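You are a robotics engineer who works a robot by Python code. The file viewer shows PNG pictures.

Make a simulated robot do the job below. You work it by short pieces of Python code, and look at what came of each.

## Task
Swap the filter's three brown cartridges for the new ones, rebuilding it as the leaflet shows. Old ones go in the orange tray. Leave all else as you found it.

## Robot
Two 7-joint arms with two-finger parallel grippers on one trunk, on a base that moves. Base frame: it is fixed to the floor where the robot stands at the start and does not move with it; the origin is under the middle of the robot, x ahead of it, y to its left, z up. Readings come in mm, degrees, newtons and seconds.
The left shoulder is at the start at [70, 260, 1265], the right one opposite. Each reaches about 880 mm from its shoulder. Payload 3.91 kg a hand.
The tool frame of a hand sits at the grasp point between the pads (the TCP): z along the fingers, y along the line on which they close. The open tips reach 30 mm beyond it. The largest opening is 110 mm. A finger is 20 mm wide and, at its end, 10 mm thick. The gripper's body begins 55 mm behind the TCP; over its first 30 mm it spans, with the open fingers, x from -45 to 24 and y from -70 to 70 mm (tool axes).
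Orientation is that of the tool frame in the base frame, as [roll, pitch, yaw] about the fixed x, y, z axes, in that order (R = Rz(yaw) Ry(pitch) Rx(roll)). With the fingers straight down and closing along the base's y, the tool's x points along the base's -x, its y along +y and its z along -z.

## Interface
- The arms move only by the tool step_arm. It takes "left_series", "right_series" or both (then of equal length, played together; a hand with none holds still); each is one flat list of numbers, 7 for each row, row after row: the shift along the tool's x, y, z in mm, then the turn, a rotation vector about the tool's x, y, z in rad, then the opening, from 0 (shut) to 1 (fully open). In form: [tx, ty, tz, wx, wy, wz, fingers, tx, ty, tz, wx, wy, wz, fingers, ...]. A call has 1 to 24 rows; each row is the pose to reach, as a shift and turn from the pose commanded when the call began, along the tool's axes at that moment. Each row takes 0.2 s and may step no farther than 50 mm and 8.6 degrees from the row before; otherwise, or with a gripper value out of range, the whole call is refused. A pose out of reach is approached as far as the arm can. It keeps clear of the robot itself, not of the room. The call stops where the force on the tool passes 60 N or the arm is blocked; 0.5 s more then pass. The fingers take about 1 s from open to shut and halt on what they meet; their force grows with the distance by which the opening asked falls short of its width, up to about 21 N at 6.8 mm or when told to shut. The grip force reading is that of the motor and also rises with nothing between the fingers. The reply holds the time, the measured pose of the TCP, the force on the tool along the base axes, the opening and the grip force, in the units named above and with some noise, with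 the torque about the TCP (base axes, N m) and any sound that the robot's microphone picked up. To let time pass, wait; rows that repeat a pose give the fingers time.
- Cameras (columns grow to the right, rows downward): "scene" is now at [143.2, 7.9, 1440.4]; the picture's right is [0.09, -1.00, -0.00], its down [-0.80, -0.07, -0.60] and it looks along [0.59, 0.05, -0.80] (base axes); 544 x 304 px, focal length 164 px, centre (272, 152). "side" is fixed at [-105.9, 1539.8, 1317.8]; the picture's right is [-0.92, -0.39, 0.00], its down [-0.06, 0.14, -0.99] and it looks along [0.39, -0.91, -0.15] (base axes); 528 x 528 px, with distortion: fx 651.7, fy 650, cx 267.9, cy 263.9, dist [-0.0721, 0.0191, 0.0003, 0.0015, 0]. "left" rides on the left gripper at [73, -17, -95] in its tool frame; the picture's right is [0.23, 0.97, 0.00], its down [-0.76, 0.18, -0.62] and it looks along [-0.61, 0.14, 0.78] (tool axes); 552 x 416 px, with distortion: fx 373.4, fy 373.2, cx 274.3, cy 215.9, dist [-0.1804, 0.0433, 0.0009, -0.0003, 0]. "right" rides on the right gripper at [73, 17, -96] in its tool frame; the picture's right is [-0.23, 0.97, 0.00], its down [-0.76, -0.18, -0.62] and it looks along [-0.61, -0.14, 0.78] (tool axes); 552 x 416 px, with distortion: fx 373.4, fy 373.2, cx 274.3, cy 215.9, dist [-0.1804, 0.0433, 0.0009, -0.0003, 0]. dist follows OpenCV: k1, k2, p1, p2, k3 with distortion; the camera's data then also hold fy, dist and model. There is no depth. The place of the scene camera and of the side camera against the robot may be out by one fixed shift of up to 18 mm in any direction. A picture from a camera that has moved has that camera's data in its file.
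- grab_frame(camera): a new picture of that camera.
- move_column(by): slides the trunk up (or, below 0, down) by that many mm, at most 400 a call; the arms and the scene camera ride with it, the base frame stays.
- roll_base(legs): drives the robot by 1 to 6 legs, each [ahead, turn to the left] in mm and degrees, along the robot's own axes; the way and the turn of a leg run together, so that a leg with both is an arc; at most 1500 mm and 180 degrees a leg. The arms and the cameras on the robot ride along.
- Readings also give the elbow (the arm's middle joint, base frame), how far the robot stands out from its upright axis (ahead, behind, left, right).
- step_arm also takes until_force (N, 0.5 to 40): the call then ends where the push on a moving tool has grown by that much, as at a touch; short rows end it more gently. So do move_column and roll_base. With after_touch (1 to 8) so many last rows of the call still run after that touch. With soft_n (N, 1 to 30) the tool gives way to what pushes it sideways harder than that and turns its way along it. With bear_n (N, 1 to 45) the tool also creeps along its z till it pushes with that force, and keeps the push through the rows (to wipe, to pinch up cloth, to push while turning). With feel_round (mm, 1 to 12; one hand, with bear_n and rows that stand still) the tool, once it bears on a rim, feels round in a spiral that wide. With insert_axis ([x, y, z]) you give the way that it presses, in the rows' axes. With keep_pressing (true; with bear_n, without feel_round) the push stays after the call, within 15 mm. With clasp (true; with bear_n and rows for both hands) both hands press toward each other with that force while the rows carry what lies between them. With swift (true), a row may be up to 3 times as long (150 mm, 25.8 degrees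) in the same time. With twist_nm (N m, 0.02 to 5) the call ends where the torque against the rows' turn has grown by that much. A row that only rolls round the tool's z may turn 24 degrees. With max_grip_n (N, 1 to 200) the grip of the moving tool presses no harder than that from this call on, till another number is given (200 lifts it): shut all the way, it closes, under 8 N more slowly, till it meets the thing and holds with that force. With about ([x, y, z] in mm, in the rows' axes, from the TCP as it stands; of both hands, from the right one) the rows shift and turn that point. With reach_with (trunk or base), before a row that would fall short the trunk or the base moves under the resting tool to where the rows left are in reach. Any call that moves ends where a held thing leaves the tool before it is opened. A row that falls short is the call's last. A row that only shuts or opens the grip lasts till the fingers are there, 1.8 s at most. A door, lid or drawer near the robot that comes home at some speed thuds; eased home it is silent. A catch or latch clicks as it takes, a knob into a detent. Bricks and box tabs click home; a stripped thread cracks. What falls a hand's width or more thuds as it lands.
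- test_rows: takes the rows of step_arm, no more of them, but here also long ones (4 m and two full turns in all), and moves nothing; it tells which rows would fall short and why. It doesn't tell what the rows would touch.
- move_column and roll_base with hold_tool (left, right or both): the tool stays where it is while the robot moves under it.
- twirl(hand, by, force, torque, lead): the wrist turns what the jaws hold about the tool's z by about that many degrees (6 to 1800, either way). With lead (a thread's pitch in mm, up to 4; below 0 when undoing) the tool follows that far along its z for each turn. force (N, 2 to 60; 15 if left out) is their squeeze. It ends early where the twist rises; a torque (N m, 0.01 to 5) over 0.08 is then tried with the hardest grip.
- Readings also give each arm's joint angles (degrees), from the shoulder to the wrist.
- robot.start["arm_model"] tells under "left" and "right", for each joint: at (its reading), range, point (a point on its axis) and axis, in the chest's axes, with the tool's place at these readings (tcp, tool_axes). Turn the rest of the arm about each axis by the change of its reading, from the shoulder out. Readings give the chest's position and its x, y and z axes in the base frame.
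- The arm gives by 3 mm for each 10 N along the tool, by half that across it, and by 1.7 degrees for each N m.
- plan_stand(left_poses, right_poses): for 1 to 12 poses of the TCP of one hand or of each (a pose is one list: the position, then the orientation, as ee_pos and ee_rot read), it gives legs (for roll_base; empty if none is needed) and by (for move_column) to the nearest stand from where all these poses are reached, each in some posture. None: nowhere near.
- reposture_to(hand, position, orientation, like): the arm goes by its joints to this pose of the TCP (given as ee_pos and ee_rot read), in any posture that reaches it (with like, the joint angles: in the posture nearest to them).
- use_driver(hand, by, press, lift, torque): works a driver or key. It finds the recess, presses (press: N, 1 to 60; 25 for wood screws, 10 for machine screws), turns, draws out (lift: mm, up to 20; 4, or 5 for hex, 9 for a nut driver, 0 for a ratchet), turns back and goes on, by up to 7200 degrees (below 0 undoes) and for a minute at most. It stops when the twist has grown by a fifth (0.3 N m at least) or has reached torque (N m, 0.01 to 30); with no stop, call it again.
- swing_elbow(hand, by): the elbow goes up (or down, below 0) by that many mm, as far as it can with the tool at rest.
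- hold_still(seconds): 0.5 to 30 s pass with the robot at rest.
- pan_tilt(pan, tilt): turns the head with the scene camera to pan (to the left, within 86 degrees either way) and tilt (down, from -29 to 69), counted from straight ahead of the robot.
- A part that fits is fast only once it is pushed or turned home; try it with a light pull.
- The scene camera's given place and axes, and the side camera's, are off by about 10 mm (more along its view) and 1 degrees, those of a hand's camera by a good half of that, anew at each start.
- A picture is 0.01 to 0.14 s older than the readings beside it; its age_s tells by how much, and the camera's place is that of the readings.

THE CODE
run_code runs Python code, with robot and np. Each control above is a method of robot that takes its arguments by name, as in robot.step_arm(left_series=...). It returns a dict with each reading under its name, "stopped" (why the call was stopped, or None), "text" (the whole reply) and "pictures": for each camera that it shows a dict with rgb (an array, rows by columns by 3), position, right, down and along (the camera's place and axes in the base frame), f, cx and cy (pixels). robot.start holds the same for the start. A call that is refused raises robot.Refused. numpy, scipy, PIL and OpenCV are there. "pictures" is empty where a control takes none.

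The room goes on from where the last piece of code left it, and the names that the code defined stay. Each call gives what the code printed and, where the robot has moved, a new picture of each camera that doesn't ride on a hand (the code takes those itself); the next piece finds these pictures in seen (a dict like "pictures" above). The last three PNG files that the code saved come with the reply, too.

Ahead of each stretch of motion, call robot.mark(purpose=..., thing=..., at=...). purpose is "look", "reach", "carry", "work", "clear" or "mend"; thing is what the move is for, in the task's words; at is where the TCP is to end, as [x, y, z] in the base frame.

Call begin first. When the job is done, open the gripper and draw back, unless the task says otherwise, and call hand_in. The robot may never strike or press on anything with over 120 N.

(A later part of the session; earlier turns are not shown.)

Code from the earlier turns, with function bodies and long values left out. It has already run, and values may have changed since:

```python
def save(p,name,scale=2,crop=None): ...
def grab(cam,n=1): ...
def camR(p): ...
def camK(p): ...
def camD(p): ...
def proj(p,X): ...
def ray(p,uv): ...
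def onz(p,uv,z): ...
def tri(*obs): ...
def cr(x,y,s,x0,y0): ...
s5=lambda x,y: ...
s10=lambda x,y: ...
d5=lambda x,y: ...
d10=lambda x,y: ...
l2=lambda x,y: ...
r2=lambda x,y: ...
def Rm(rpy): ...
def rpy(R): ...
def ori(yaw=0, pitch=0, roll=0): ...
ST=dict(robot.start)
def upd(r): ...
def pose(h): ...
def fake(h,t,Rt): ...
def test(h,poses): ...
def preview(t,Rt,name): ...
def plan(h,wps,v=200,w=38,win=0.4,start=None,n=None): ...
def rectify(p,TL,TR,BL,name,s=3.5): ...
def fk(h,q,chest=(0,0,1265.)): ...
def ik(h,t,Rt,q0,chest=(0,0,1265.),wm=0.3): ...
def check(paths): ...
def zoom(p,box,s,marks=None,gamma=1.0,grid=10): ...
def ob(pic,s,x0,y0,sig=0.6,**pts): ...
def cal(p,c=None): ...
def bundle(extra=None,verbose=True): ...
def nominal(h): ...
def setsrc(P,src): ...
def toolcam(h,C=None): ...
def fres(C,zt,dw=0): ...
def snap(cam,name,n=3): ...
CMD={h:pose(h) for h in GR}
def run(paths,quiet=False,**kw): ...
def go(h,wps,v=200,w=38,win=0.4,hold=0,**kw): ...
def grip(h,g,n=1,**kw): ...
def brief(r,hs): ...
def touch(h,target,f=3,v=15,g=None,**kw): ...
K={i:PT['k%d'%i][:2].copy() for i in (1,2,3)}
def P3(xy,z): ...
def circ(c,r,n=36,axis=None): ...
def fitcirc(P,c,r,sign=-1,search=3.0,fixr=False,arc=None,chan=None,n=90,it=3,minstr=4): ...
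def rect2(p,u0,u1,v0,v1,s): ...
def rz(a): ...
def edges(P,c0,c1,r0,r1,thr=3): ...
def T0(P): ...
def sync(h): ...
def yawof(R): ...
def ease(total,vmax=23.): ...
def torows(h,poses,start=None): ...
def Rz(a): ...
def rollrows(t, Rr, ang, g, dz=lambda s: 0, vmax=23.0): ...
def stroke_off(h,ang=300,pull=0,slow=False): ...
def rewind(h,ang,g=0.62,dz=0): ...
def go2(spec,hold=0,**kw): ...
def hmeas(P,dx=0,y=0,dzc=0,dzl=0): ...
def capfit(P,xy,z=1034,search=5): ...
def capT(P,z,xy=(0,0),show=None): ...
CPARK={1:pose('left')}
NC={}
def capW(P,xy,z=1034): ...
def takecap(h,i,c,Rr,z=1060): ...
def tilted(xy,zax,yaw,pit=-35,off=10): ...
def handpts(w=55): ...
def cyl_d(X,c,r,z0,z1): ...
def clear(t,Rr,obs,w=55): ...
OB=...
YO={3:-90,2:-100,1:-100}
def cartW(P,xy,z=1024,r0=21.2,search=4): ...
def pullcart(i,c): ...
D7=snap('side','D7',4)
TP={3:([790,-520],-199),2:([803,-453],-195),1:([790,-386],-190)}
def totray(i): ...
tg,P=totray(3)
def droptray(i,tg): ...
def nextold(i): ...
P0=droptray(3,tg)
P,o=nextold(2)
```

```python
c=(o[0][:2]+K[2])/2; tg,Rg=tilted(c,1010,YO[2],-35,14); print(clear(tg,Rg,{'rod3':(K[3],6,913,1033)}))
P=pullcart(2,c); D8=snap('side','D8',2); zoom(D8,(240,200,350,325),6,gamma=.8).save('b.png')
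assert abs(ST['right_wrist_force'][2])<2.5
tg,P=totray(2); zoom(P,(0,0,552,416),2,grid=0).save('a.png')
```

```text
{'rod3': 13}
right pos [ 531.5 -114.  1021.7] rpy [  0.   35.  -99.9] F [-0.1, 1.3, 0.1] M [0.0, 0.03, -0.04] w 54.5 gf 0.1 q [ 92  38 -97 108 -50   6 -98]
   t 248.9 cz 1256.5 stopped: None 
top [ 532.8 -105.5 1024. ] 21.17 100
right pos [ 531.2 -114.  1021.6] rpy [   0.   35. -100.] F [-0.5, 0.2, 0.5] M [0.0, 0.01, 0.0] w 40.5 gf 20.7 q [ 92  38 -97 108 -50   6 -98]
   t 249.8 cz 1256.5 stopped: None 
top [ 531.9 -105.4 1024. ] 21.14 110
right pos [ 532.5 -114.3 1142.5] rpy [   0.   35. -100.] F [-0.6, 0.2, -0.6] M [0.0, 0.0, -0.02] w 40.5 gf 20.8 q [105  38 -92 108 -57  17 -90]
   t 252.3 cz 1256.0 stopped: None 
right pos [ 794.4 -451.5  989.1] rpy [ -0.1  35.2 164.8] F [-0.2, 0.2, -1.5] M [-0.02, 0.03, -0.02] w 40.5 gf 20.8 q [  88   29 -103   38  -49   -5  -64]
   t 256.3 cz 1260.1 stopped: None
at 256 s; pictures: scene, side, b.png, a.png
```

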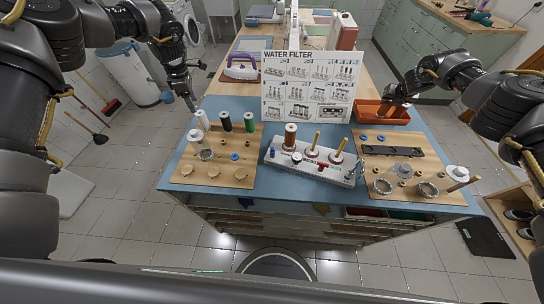

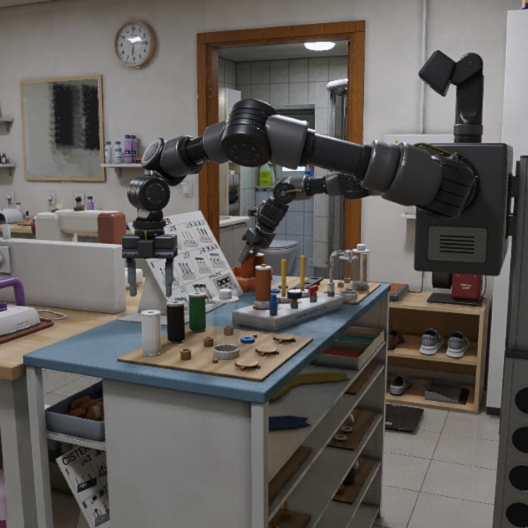

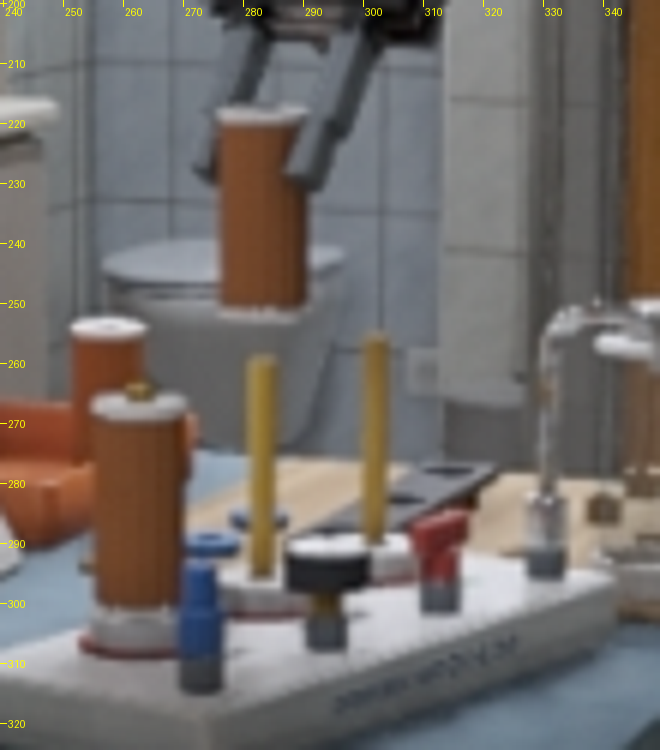

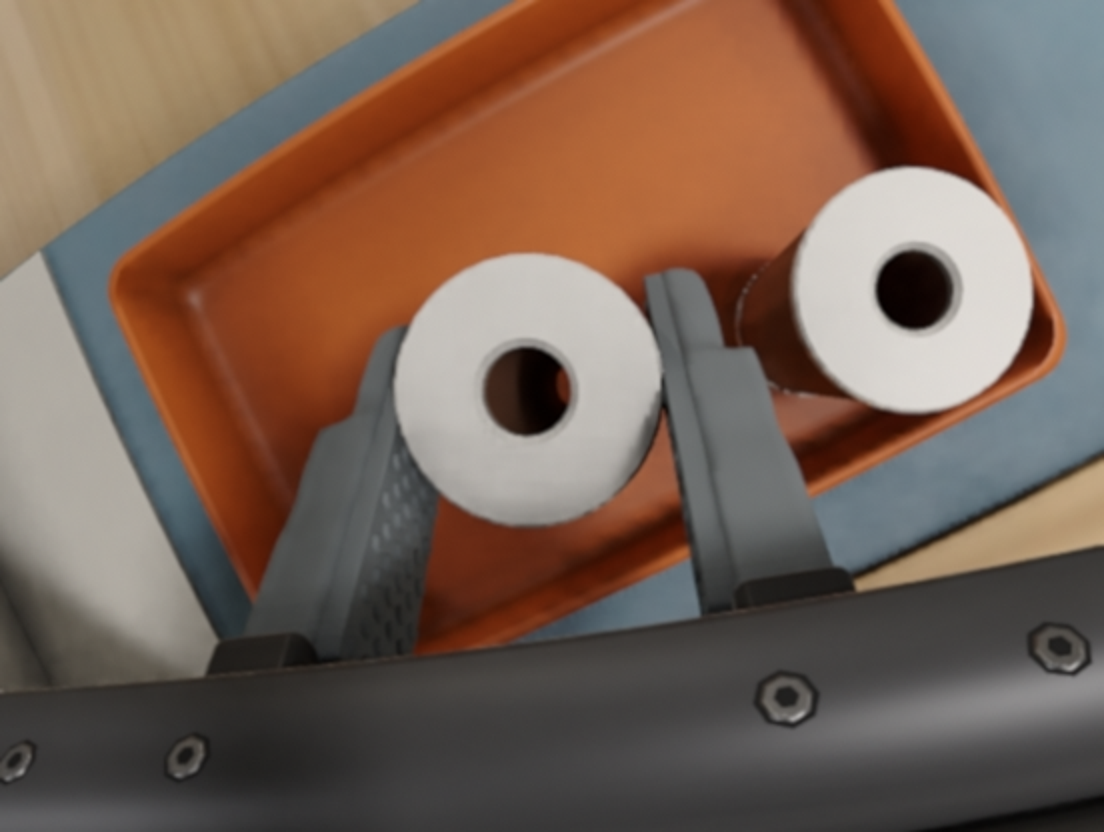

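```python
P0=droptray(2,tg); P,o=nextold(1)
zoom(P0,(0,0,552,416),1.5,grid=0).save('a.png'); zoom(P,(0,0,552,416),2,[o[3]],grid=0).save('b.png')
```

```text
right pos [ 796.  -452.   973.5] rpy [ -0.1  35.  164.8] F [0.0, -0.3, -0.4] M [0.01, -0.03, -0.01] w 40.5 gf 21.0 q [  86   28 -103   36  -47   -5  -65]
   t 258.5 cz 1260.0 stopped: stopped in row 8 (right hand): the force on the tool changed by as much as was asked; the commanded pose now lies on the row's line, as far along as the tool got ["stopped in row 8 (right hand): the force on the tool changed by as much as was asked; the commanded pose now lies on the row's line, as far along as the tool got"]
right pos [ 553.9  -21.4 1070.4] rpy [   0.3   35.  -100. ] F [0.5, -0.2, 0.9] M [-0.03, -0.01, -0.06] w 60.3 gf 0.0 q [ 96  24 -94  99 -52   7 -91]
   t 263.0 cz 1260.6 stopped: None 
top [ 556.1  -14.2 1024. ] 21.1 94
at 263 s; pictures: scene, side, a.png, b.png
```

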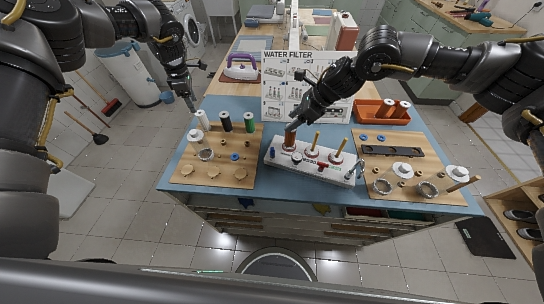

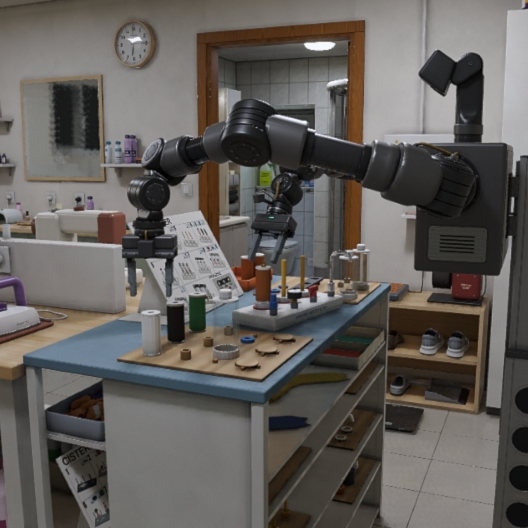

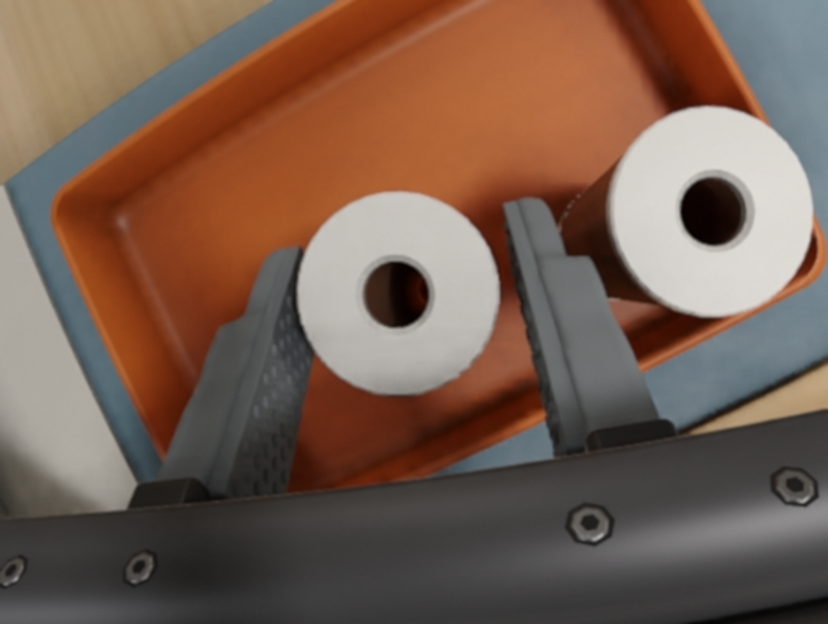

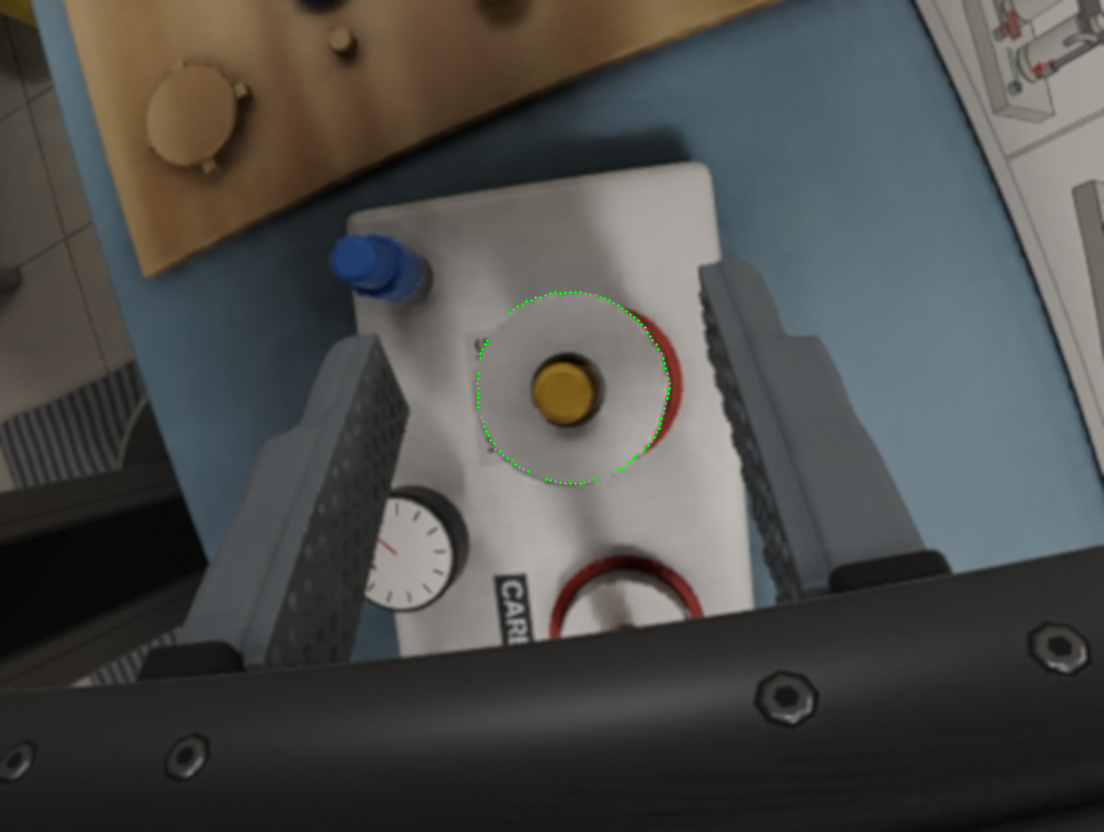

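```python
P=pullcart(1,o[0][:2]); D8=snap('side','D8',2); zoom(D8,(230,200,350,325),6,gamma=.8).save('b.png')
assert abs(ST['right_wrist_force'][2])<2.5
TP[1]=([790,-384],-190)
tg,P=totray(1); zoom(P,(0,0,552,416),2,grid=0).save('a.png')
```

```text
right pos [ 554.9  -22.  1020.2] rpy [  -0.4   34.7 -100.4] F [0.0, 0.6, -0.4] M [0.0, -0.02, 0.0] w 55.6 gf 0.0 q [ 91  24 -96  97 -49   4 -95]
   t 264.4 cz 1260.6 stopped: None 
top [ 556.5  -14.3 1024. ] 21.09 97
right pos [ 555.9  -21.8 1020.4] rpy [ -0.4  34.6 -99.9] F [0.3, 0.4, 0.4] M [0.01, -0.02, -0.01] w 40.0 gf 21.0 q [ 91  24 -96  97 -49   5 -95]
   t 265.1 cz 1260.5 stopped: None 
top [ 556.3  -14.  1024. ] 21.18 109
right pos [ 555.7  -22.1 1142.3] rpy [ -0.4  34.6 -99.9] F [-0.1, -0.6, -1.8] M [-0.02, 0.0, 0.02] w 40.1 gf 21.2 q [104  24 -92  98 -56  15 -88]
   t 267.5 cz 1259.0 stopped: None 
right pos [ 782.5 -382.4  987.2] rpy [ -0.2  34.9 169.8] F [0.5, 0.1, -0.9] M [-0.02, -0.03, 0.01] w 40.1 gf 20.8 q [  89   30 -101   52  -50  -12  -60]
   t 271.2 cz 1260.3 stopped: None
at 271 s; pictures: scene, side, b.png, a.png
```

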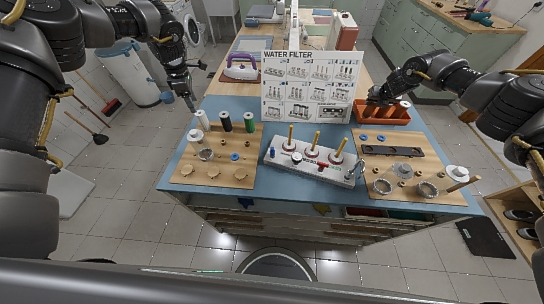

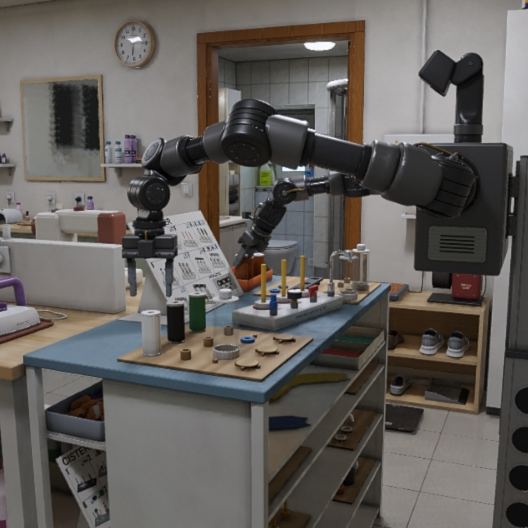

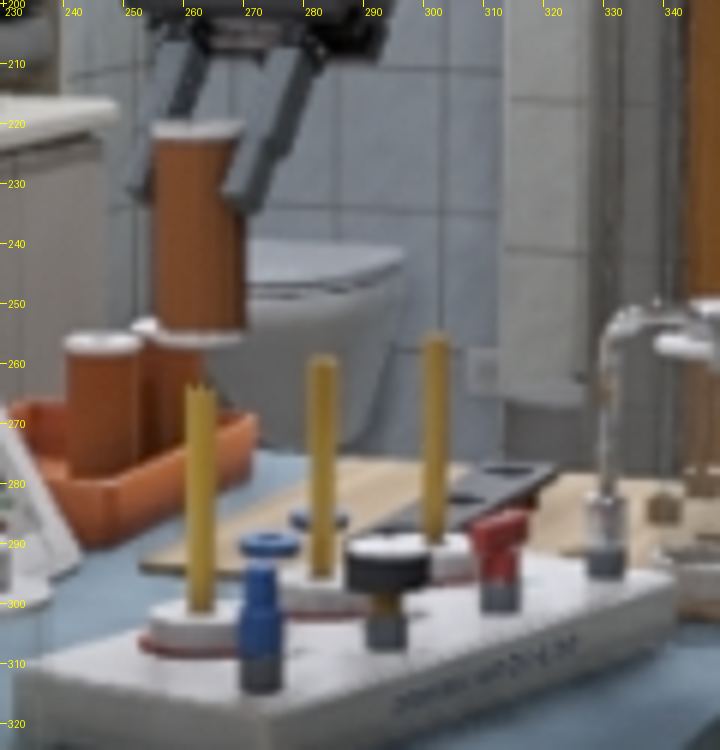

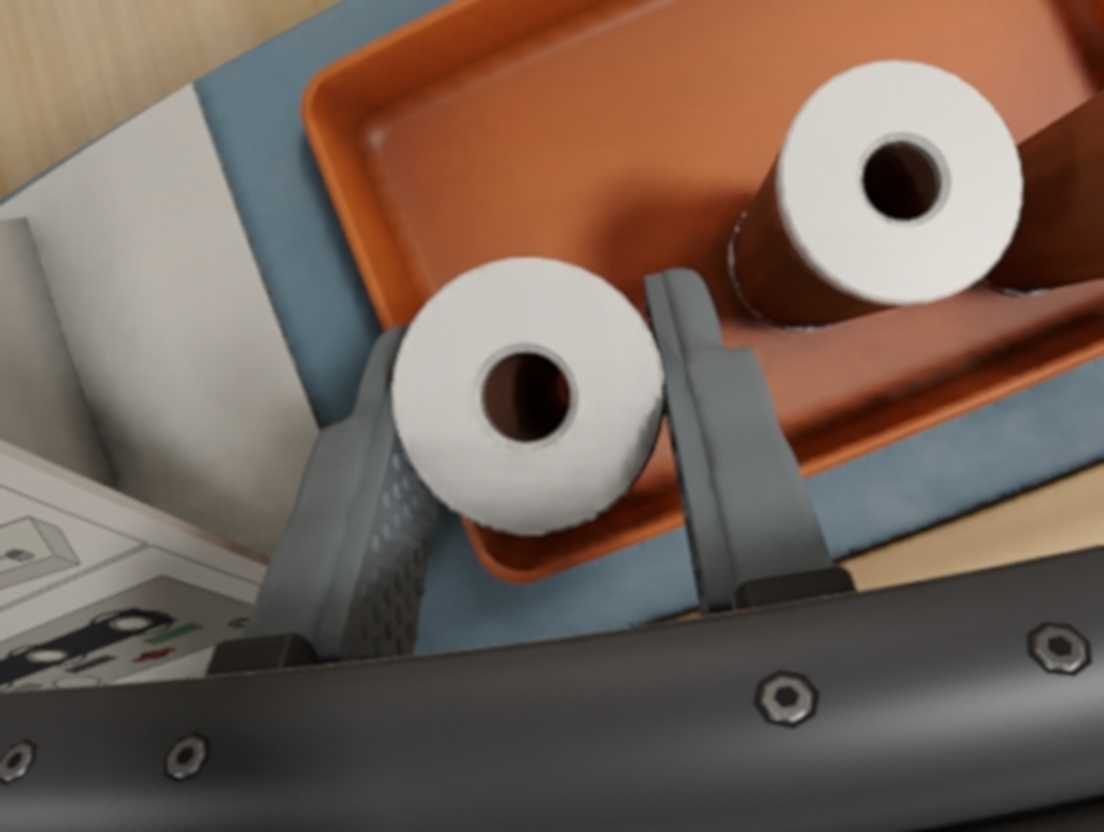

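```python
P0=droptray(1,tg); zoom(P0,(0,0,552,416),1.5,grid=0).save('a.png')
t,Rr=CMD['right']
r=go('right',[(t+[0,0,55],None,0.46,130),([700,-410,1060],ori(-150,-18),0.44),(P3(CPARK[2][0],1000),ori(-115),0.42)],v=180)
L18=snap('left','L18')
def boreW(P,xy,z,search=3):
    o=fitcirc(P,P3(xy,z),7.0,sign=1,search=search,n=60); return o
o=cartW(L18,NC['cW'][:2]+[2,-2],979,search=5); b=boreW(L18,o[0],979,1.5); print(b[:3])
d=o[0][:2]-cal(L18)['position'][:2]; a=np.degrees(np.arctan2(d[1],d[0]))
f=fitcirc(L18,o[0],21.1,sign=-1,search=1.5,chan=(0,.3,.7),arc=(a-100,a+100),fixr=True); print('far',f[:3])
zoom(L18,(200,0,380,160),6,[f[3],b[3],proj(cal(L18),circ(P3(f[0],883),21.1))],grid=0).save('b.png')
```

```text
right pos [ 782.8 -381.5  970.4] rpy [ -0.2  34.9 169.8] F [0.7, 0.5, -0.1] M [0.01, 0.0, 0.03] w 40.1 gf 21.2 q [  87   30 -101   51  -49  -12  -60]
   t 273.3 cz 1260.2 stopped: stopped in row 8 (right hand): the force on the tool changed by as much as was asked; the commanded pose now lies on the row's line, as far along as the tool got ["stopped in row 8 (right hand): the force on the tool changed by as much as was asked; the commanded pose now lies on the row's line, as far along as the tool got"]
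right pos [ 654.7 -421.  1000.2] rpy [   0.3    0.1 -114.9] F [0.2, 0.2, -0.3] M [-0.01, -0.04, -0.04] w 46.5 gf 0.1 q [ 101   28 -126   49  -72   27 -133]
   t 277.4 cz 1260.3 stopped: None 
top [659.3 374.6 979. ] 21.05 115
(array([659.6, 374.4, 979. ]), np.float64(6.933447216740182), 60)
far (array([659.4, 374.5, 979. ]), 21.1, 90)
at 277 s; pictures: scene, side, a.png, b.png
```

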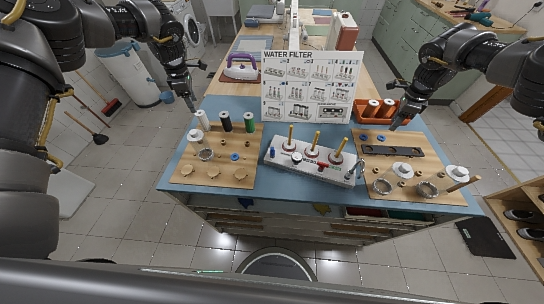

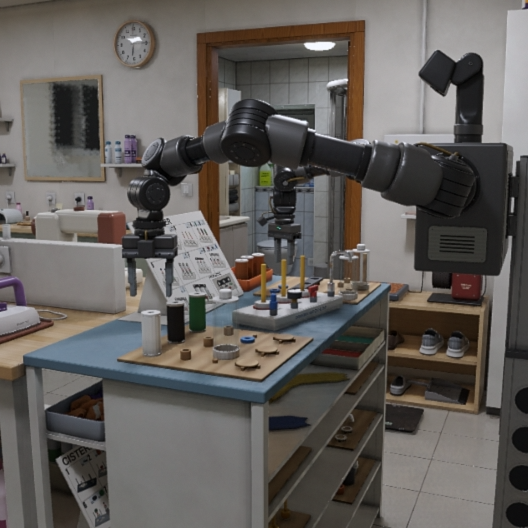

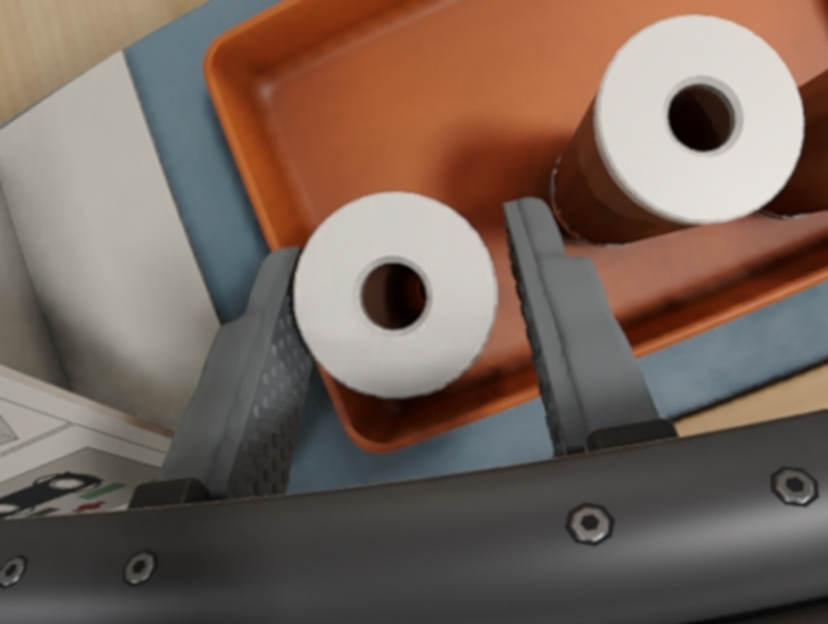

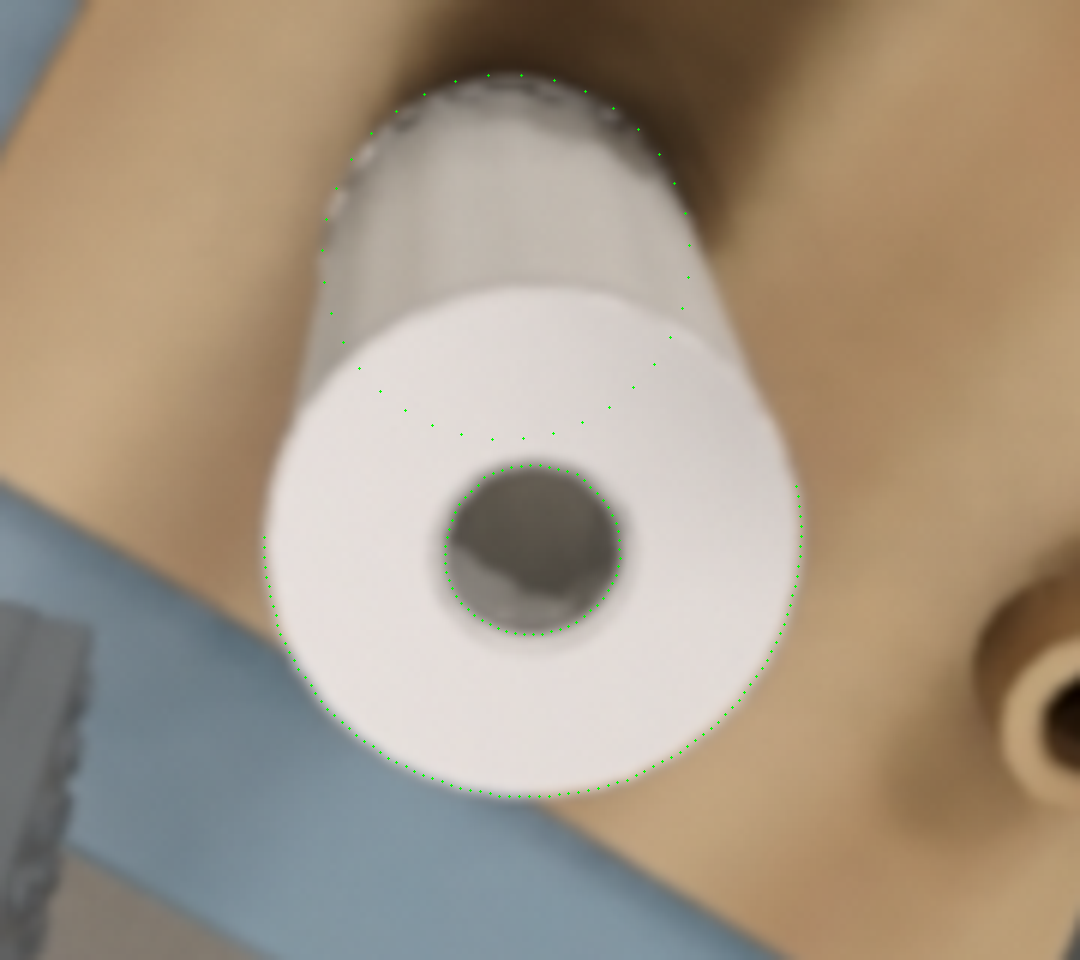

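```python
c=f[0][:2]; sync('left')
robot.mark(purpose='reach',thing='new white cartridge',at=P3(c,965).tolist())
r=go('left',[(P3(c,1010),ori(110),0.55),(P3(c,965),None,0.52,110)],v=130,hold=1)
r=grip('left',0,2); L19=snap('left','L19')
robot.mark(purpose='carry',thing='new white cartridge onto the SEDIMENT rod',at=P3(K[1],1010).tolist())
t,Rr=CMD['left']
r=go('left',[(t+[0,0,15],None,0,60),(t+[0,0,70],None,0,150),([620,250,1120],ori(100),0),(P3(K[1]+[6,30],1140),ori(90),0),(P3(K[1],1130),None,0,100)],v=220,hold=1)
L20=snap('left','L20'); D9=snap('side','D9',8)
t,Rt=pose('left')
zoom(L20,(150,0,450,260),4,[proj(cal(L20),circ(t+[0,0,14],21.1)),proj(cal(L20),circ(t+[0,0,-82],21.1)),proj(cal(L20),circ(P3(K[1],914),29.45))],grid=0).save('a.png')
zoom(D9,(240,210,300,315),10,gamma=.8).save('b.png')
```

```text
left pos [658.1 373.2 964.5] rpy [  0.   -0.1 110.3] F [-0.2, -0.1, 0.5] M [-0.01, -0.01, -0.02] w 57.3 gf 0.1 q [  99   25 -128   53  -67   26 -129]
   t 279.3 cz 1258.4 stopped: None 
left pos [658.1 373.  964.9] rpy [ -0.1   0.  110.3] F [0.0, -0.5, 0.3] M [-0.01, 0.04, 0.04] w 41.4 gf 21.4 q [  99   25 -127   53  -66   26 -128]
   t 280.3 cz 1258.4 stopped: None 
left pos [ 556.6  -14.5 1130.8] rpy [ 0.  -0.1 90.3] F [0.1, 0.1, -1.1] M [0.04, 0.01, -0.01] w 41.4 gf 20.5 q [ 119   -8 -116   72  -70   36 -100]
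   t 284.0 cz 1262.1 stopped: None
at 284 s; pictures: scene, side, a.png, b.png
```

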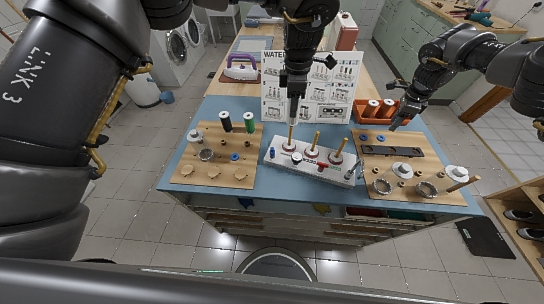

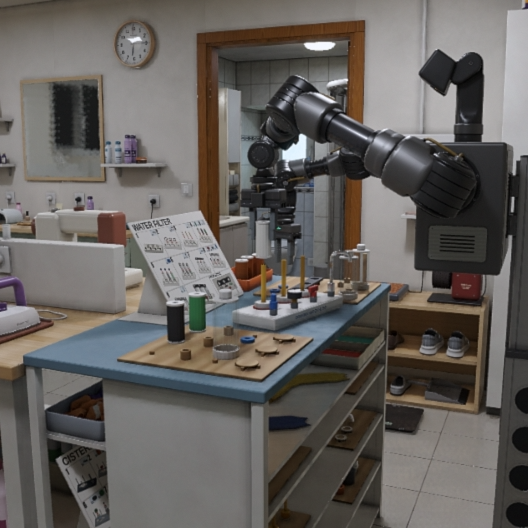

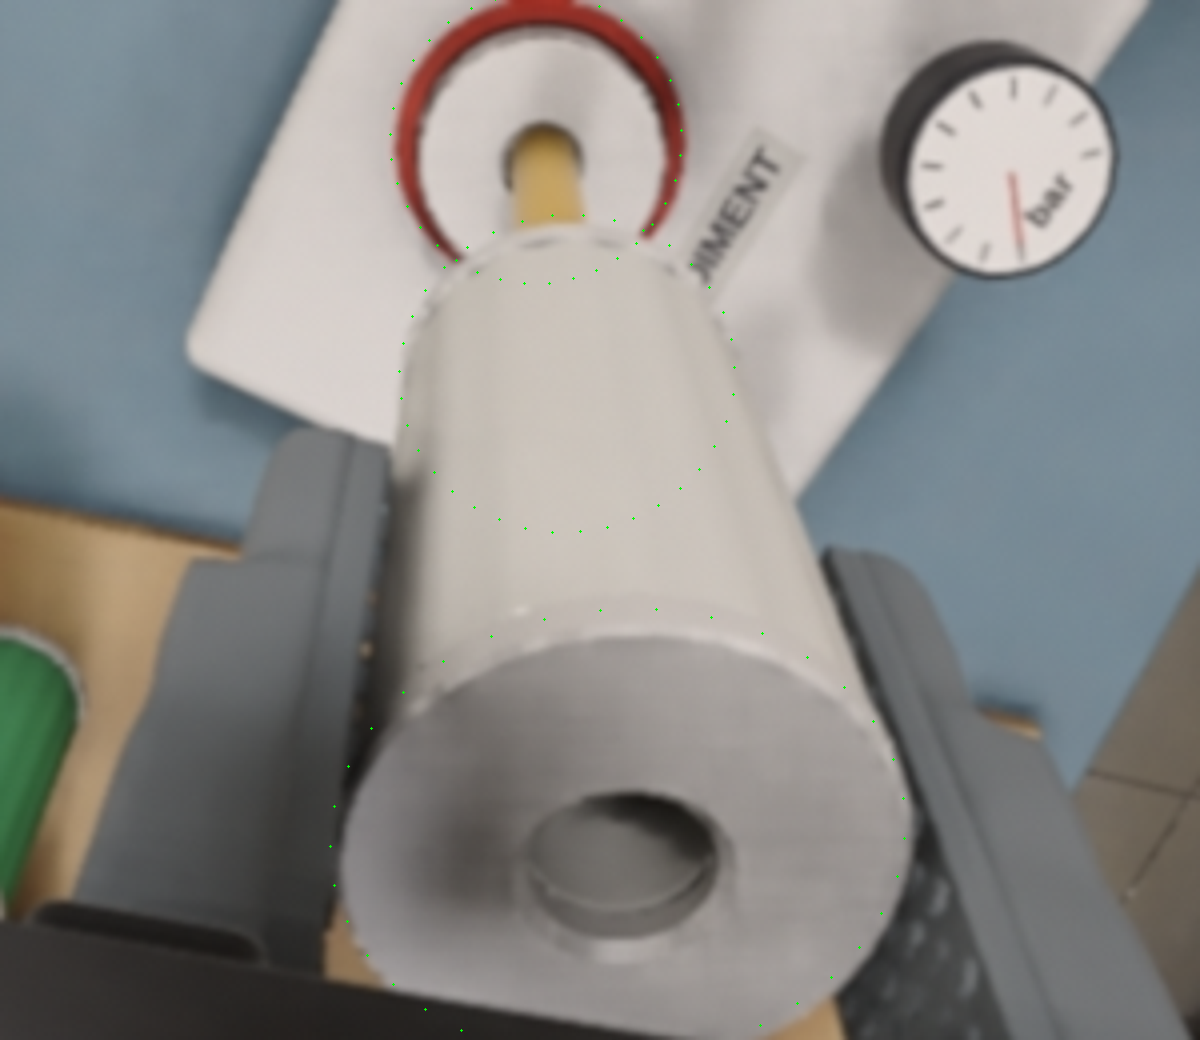

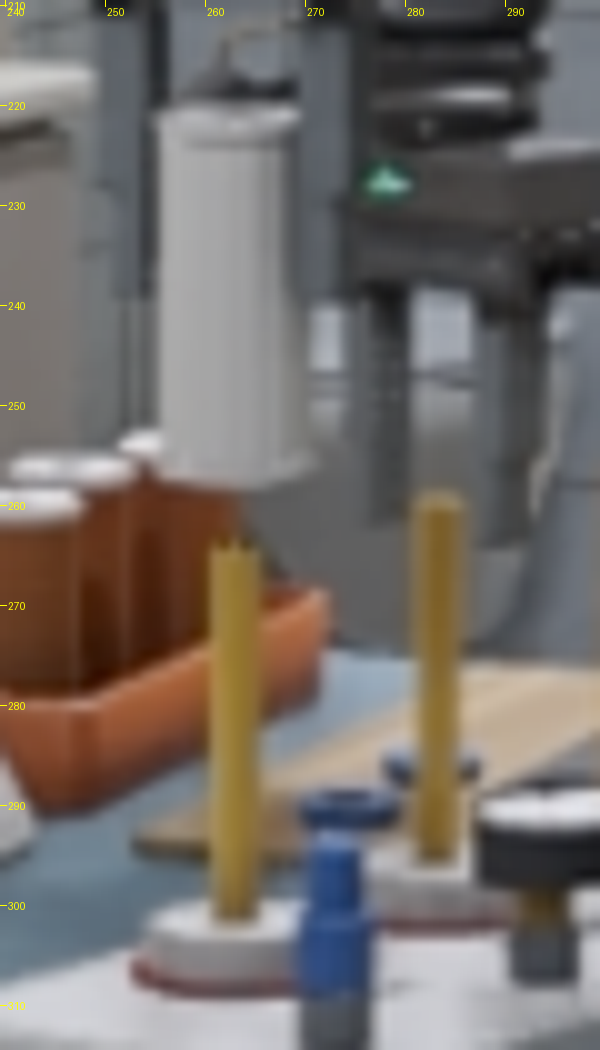

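```python
def azim(P,xy):
    d=np.array(xy)[:2]-cal(P)['position'][:2]; return np.degrees(np.arctan2(d[1],d[0]))
def ringW(P,xy,arc=None,search=3):
    a=azim(P,xy); g=fitcirc(P,P3(xy,914),29.45,sign=-1,search=search,chan=(1,-1,0),arc=arc or (a+45,a+315),fixr=True,n=120,minstr=6); print('ring',g[0].round(2),g[2]); return g
np.set_printoptions(precision=2)
g=ringW(L20,K[1]); t,Rt=pose('left'); a=azim(L20,t)
top=fitcirc(L20,t+[0,1.5,14],21.1,sign=0,search=1.5,arc=(a+100,a+260),fixr=True); print('top',top[:3])
bo=fitcirc(L20,P3(top[0],t[2]+13.2),7,sign=1,search=1.2,arc=(a+100,a+260),fixr=True); print('bore',bo[:3])
bot=fitcirc(L20,P3(top[0],t[2]-82),21.1,sign=-1,search=1.5,chan=(0,0,1),arc=(a+140,a+220),fixr=True,minstr=8); print('bottom',bot[:3])
hole=fitcirc(L20,P3(g[0],928),8,sign=1,search=2,arc=(a+90,a+270)); print('hole',hole[:3])
zoom(L20,(200,0,400,260),5,[g[3],top[3],bo[3],bot[3],hole[3]],grid=0).save('a.png'); np.set_printoptions(precision=1); print(t,L20['given'][0]-L20['position'])
```

```text
ring [556.31 -13.37 914.  ] 100
top (array([ 555.48,  -12.69, 1144.8 ]), 21.1, 67)
bore (array([ 556.01,  -13.47, 1144.  ]), 7, 71)
bottom (array([ 556.06,  -13.62, 1048.8 ]), 21.1, 49)
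hole (array([556.26, -13.9 , 928.  ]), np.float64(7.961804407747539), 90)
[ 556.6  -14.5 1130.8] [-0.1 -1.6  0. ]
at 284 s; pictures: a.png
```

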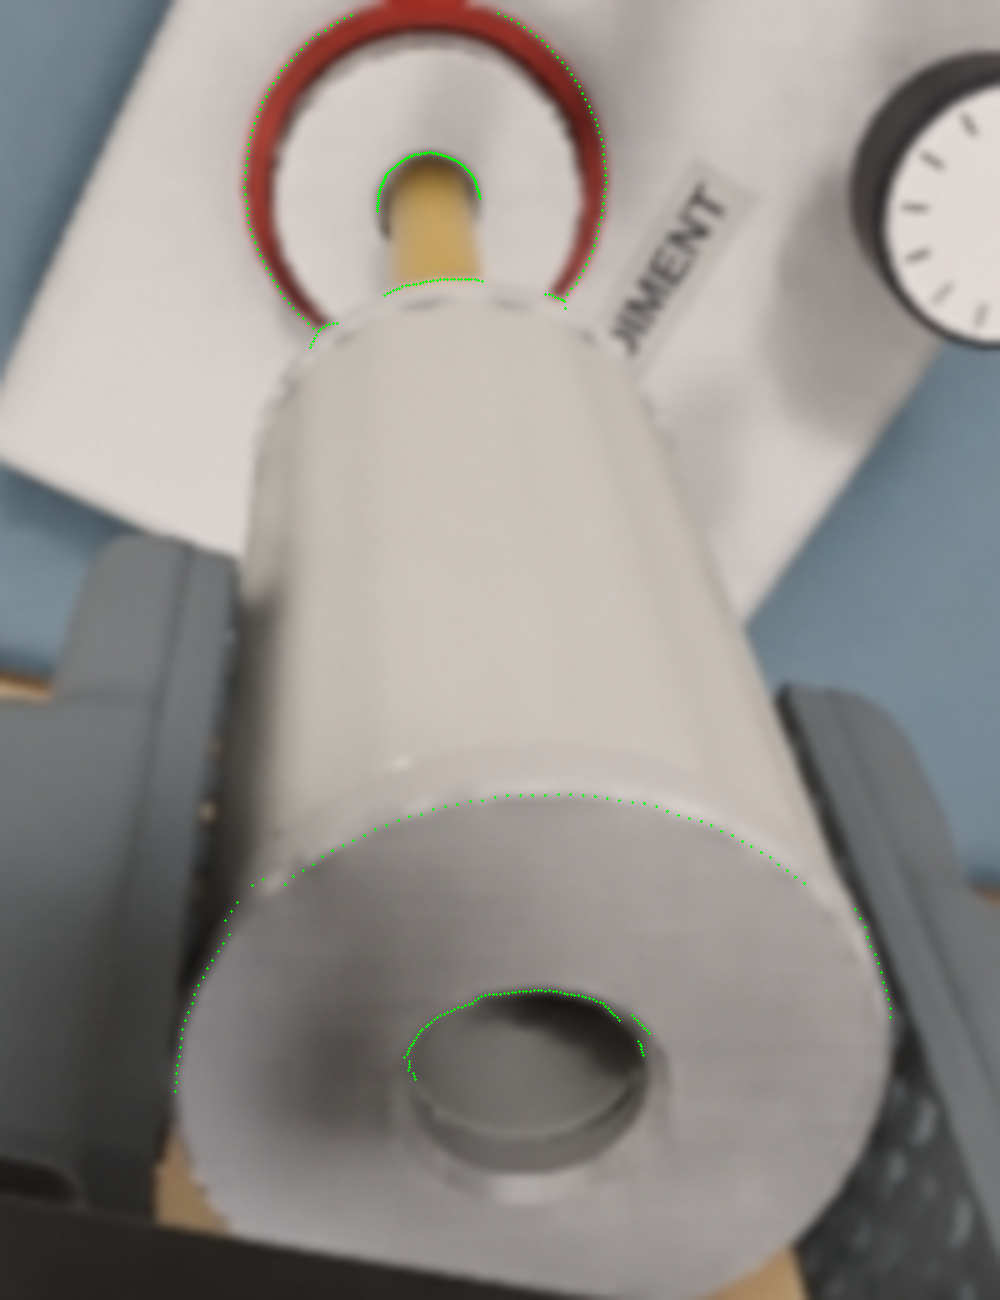

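```python
def slideon(h,dxy,z_top_off,tag):
    # z_top_off: height of the cartridge's top above the TCP
    sync(h); t,Rr=CMD[h]; c=t[:2]+np.array(dxy); zs=1024-z_top_off
    r=touch(h,P3(c,zs+103-14),3.5,22)
    if r['stopped']: return r
    c=CMD[h][0][:2]
    r=go(h,[(P3(c,zs+8),None,0)],v=70,hold=1)
    r=touch(h,P3(c,zs-8),7,12)
    return r
r=slideon('left',[0.25,0.2],14,'W')
L21=snap('left','L21'); D10=snap('side','D10',6)
zoom(L21,(150,0,450,260),3,grid=0).save('a.png'); zoom(D10,(240,230,320,320),10,[proj(cal(D10),circ(P3(K[1],1024),21.1))],gamma=.8).save('b.png')
```

```text
left pos [ 556.9  -15.  1099. ] rpy [ 0.  -0.1 90.3] F [-0.6, -0.1, -0.9] M [0.01, -0.01, -0.01] w 41.4 gf 21.3 q [ 116   -8 -116   73  -69   33  -99]
   t 286.0 cz 1262.1 stopped: None 
left pos [ 556.9  -13.2 1017.7] rpy [ 0.  -0.1 90.3] F [-0.2, -0.4, -0.9] M [-0.03, -0.03, 0.01] w 41.4 gf 20.7 q [ 107   -8 -119   74  -64   25  -97]
   t 287.9 cz 1262.1 stopped: None 
left pos [ 556.8  -15.1 1012. ] rpy [ 0.  -0.1 90.3] F [0.0, -0.4, 0.1] M [-0.03, 0.0, 0.02] w 41.4 gf 20.6 q [ 106   -8 -119   73  -64   24  -97]
   t 289.7 cz 1262.0 stopped: stopped in row 6 (left hand): the force on the tool changed by as much as was asked; the commanded pose now lies on the row's line, as far along as the tool got ["stopped in row 6 (left hand): the force on the tool changed by as much as was asked; the commanded pose now lies on the row's line, as far along as the tool got"]
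at 290 s; pictures: scene, side, a.png, b.png
```

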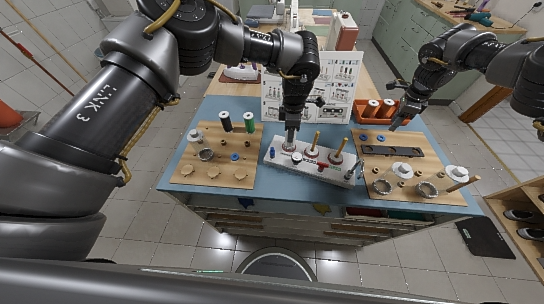

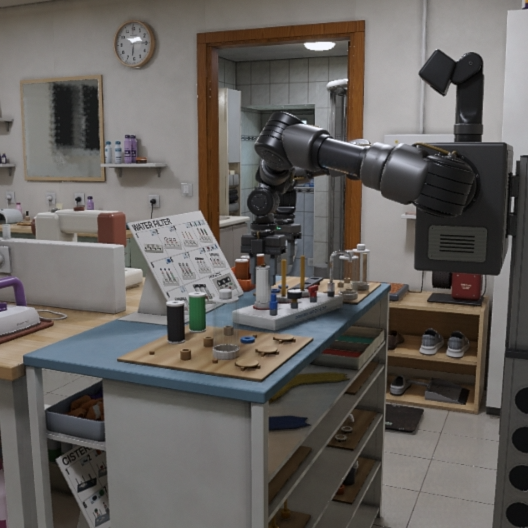

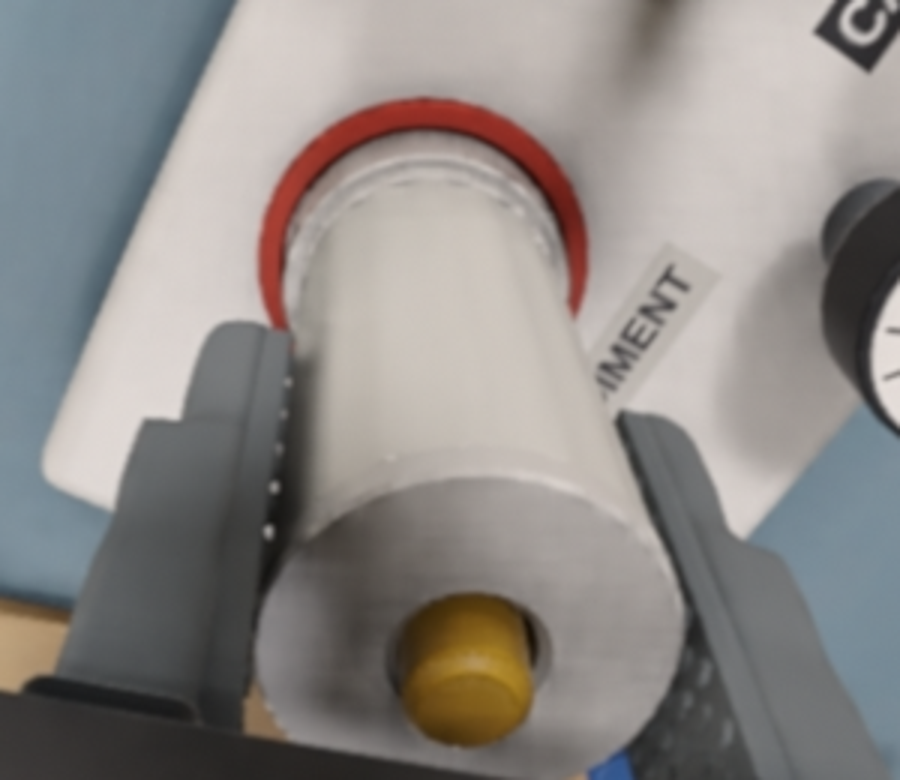

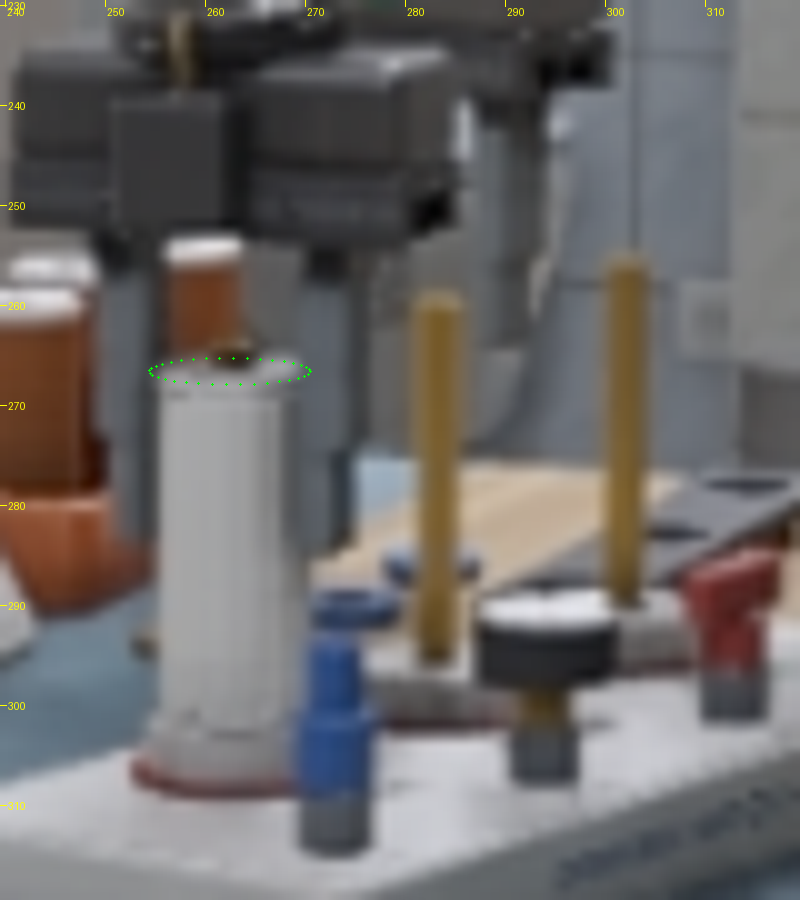

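```python
for i in (2,3):
    o=dict(OB); o.update({'c%d'%j:(K[j],21,913,1024) if j<i else (K[j],6,913,1033) for j in(1,2,3) if j!=i}); o.update({'r%d'%j:(K[j],6,913,1033) for j in(1,2,3) if j<i})
    for pit in ((-12,-18) if i==2 else (-25,-32)):
      for yaw in (90,110,130):
        t,Rr=tilted(K[i],1006,yaw,pit,10); cl=clear(t,Rr,o); k=min(cl,key=cl.get)
        q,e,m=ik('left',t,Rr,[100,-10,-110,70,-50,25,-90],(0,0,1260)); q2,e2,m2=ik('left',t+[0,0,125],Rr,q,(0,0,1260)); print(i,pit,yaw,k,cl[k],q.round(),round(m),q2.round(),round(m2),round(e2,1))
```

```text
2 -12 90 valve 34 [ 102.  -10. -110.   72.  -60.   19.  -93.] 13 [ 118.  -10. -109.   72.  -61.   34.  -90.] 13 0.0
2 -12 110 r1 30 [ 103.  -10. -109.   76.  -61.   14.  -71.] 13 [ 118.  -10. -108.   75.  -62.   29.  -68.] 13 0.0
2 -12 130 c1 27 [ 103.  -11. -109.   77.  -62.   10.  -49.] 12 [ 119.  -11. -108.   77.  -63.   25.  -47.] 12 0.0
2 -18 90 r1 30 [ 100.   -5. -106.   77.  -57.   15.  -93.] 18 [ 116.   -5. -107.   77.  -57.   30.  -88.] 18 0.0
2 -18 110 r1 22 [ 100.   -5. -105.   81.  -58.    7.  -70.] 18 [ 116.   -5. -106.   82.  -57.   22.  -65.] 18 0.0
2 -18 130 r1 22 [ 102.   -7. -106.   84.  -60.    1.  -47.] 16 [ 118.   -7. -106.   84.  -59.   17.  -43.] 16 0.0
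3 -25 90 r2 20 [  95.  -13. -100.   69.  -56.   11.  -93.] 10 [ 111.  -13. -100.   70.  -56.   25.  -86.] 10 0.0
3 -25 110 r2 13 [ 95. -13. -99.  75. -58.  -1. -70.] 10 [113. -13. -99.  76. -57.  15. -62.] 10 0.0
3 -25 130 arc1 10 [  97.  -16. -100.   77.  -61.   -8.  -47.] 7 [114. -16. -99.  77. -62.   8. -41.] 7 0.0
3 -32 90 r2 12 [ 91.  -8. -96.  74. -52.   7. -95.] 15 [108.  -8. -97.  76. -51.  20. -85.] 15 0.0
3 -32 110 r2 4 [ 91.  -8. -95.  81. -54.  -9. -72.] 15 [109.  -8. -96.  83. -54.   6. -62.] 15 0.0
3 -32 130 arc1 8 [ 93. -12. -98.  84. -59. -19. -47.] 11 [112. -12. -97.  85. -59.  -2. -38.] 11 0.0
at 290 s; pictures: none, as the robot has not moved
```

```python
robot.mark(purpose='clear',thing='new white cartridge',at=P3(K[1],1085).tolist())
r=grip('left',0.5,quiet=True); L22=snap('left','L22')
cK=np.array([660,267.]); tg,Rg=tilted(cK,979-24,90,-12,10)
robot.mark(purpose='reach',thing='new black cartridge',at=tg.tolist())
t,Rr=CMD['left']
r=go('left',[(t+[0,0,75],None,0.5,150),([610,130,1090],ori(90,-7),0.55),(tg+[-4,-12,85],Rg,0.55),(tg+[0,0,68],None,0.55)],v=220,hold=1)
L23=snap('left','L23')
def newW(P,xy):
    o=cartW(P,xy,979,search=5); a=azim(P,o[0])
    f=fitcirc(P,o[0],21.1,sign=-1,search=1.5,chan=(0,.3,.7),fixr=True); b=boreW(P,f[0],979,1.5); print('rim',f[0].round(2),f[2],'bore',b[0].round(2),round(b[1],2)); return (f[0]+b[0])[:2]/2,[f[3],b[3]]
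c,m=newW(L23,cK); zoom(L23,(0,0,552,416),2,m,grid=0).save('a.png')
```

```text
left pos [ 662.6  267.4 1031.1] rpy [-0.1 12.  89.6] F [0.2, 1.0, 0.5] M [0.03, -0.04, 0.0] w 60.5 gf 0.1 q [ 106   22 -127   62  -59   37 -135]
   t 293.2 cz 1264.6 stopped: None 
top [659.6 267.6 979. ] 21.21 117
rim [659.5 267.6 979. ] 76 bore [659.6 267.5 979. ] 6.59
at 293 s; pictures: scene, side, a.png
```

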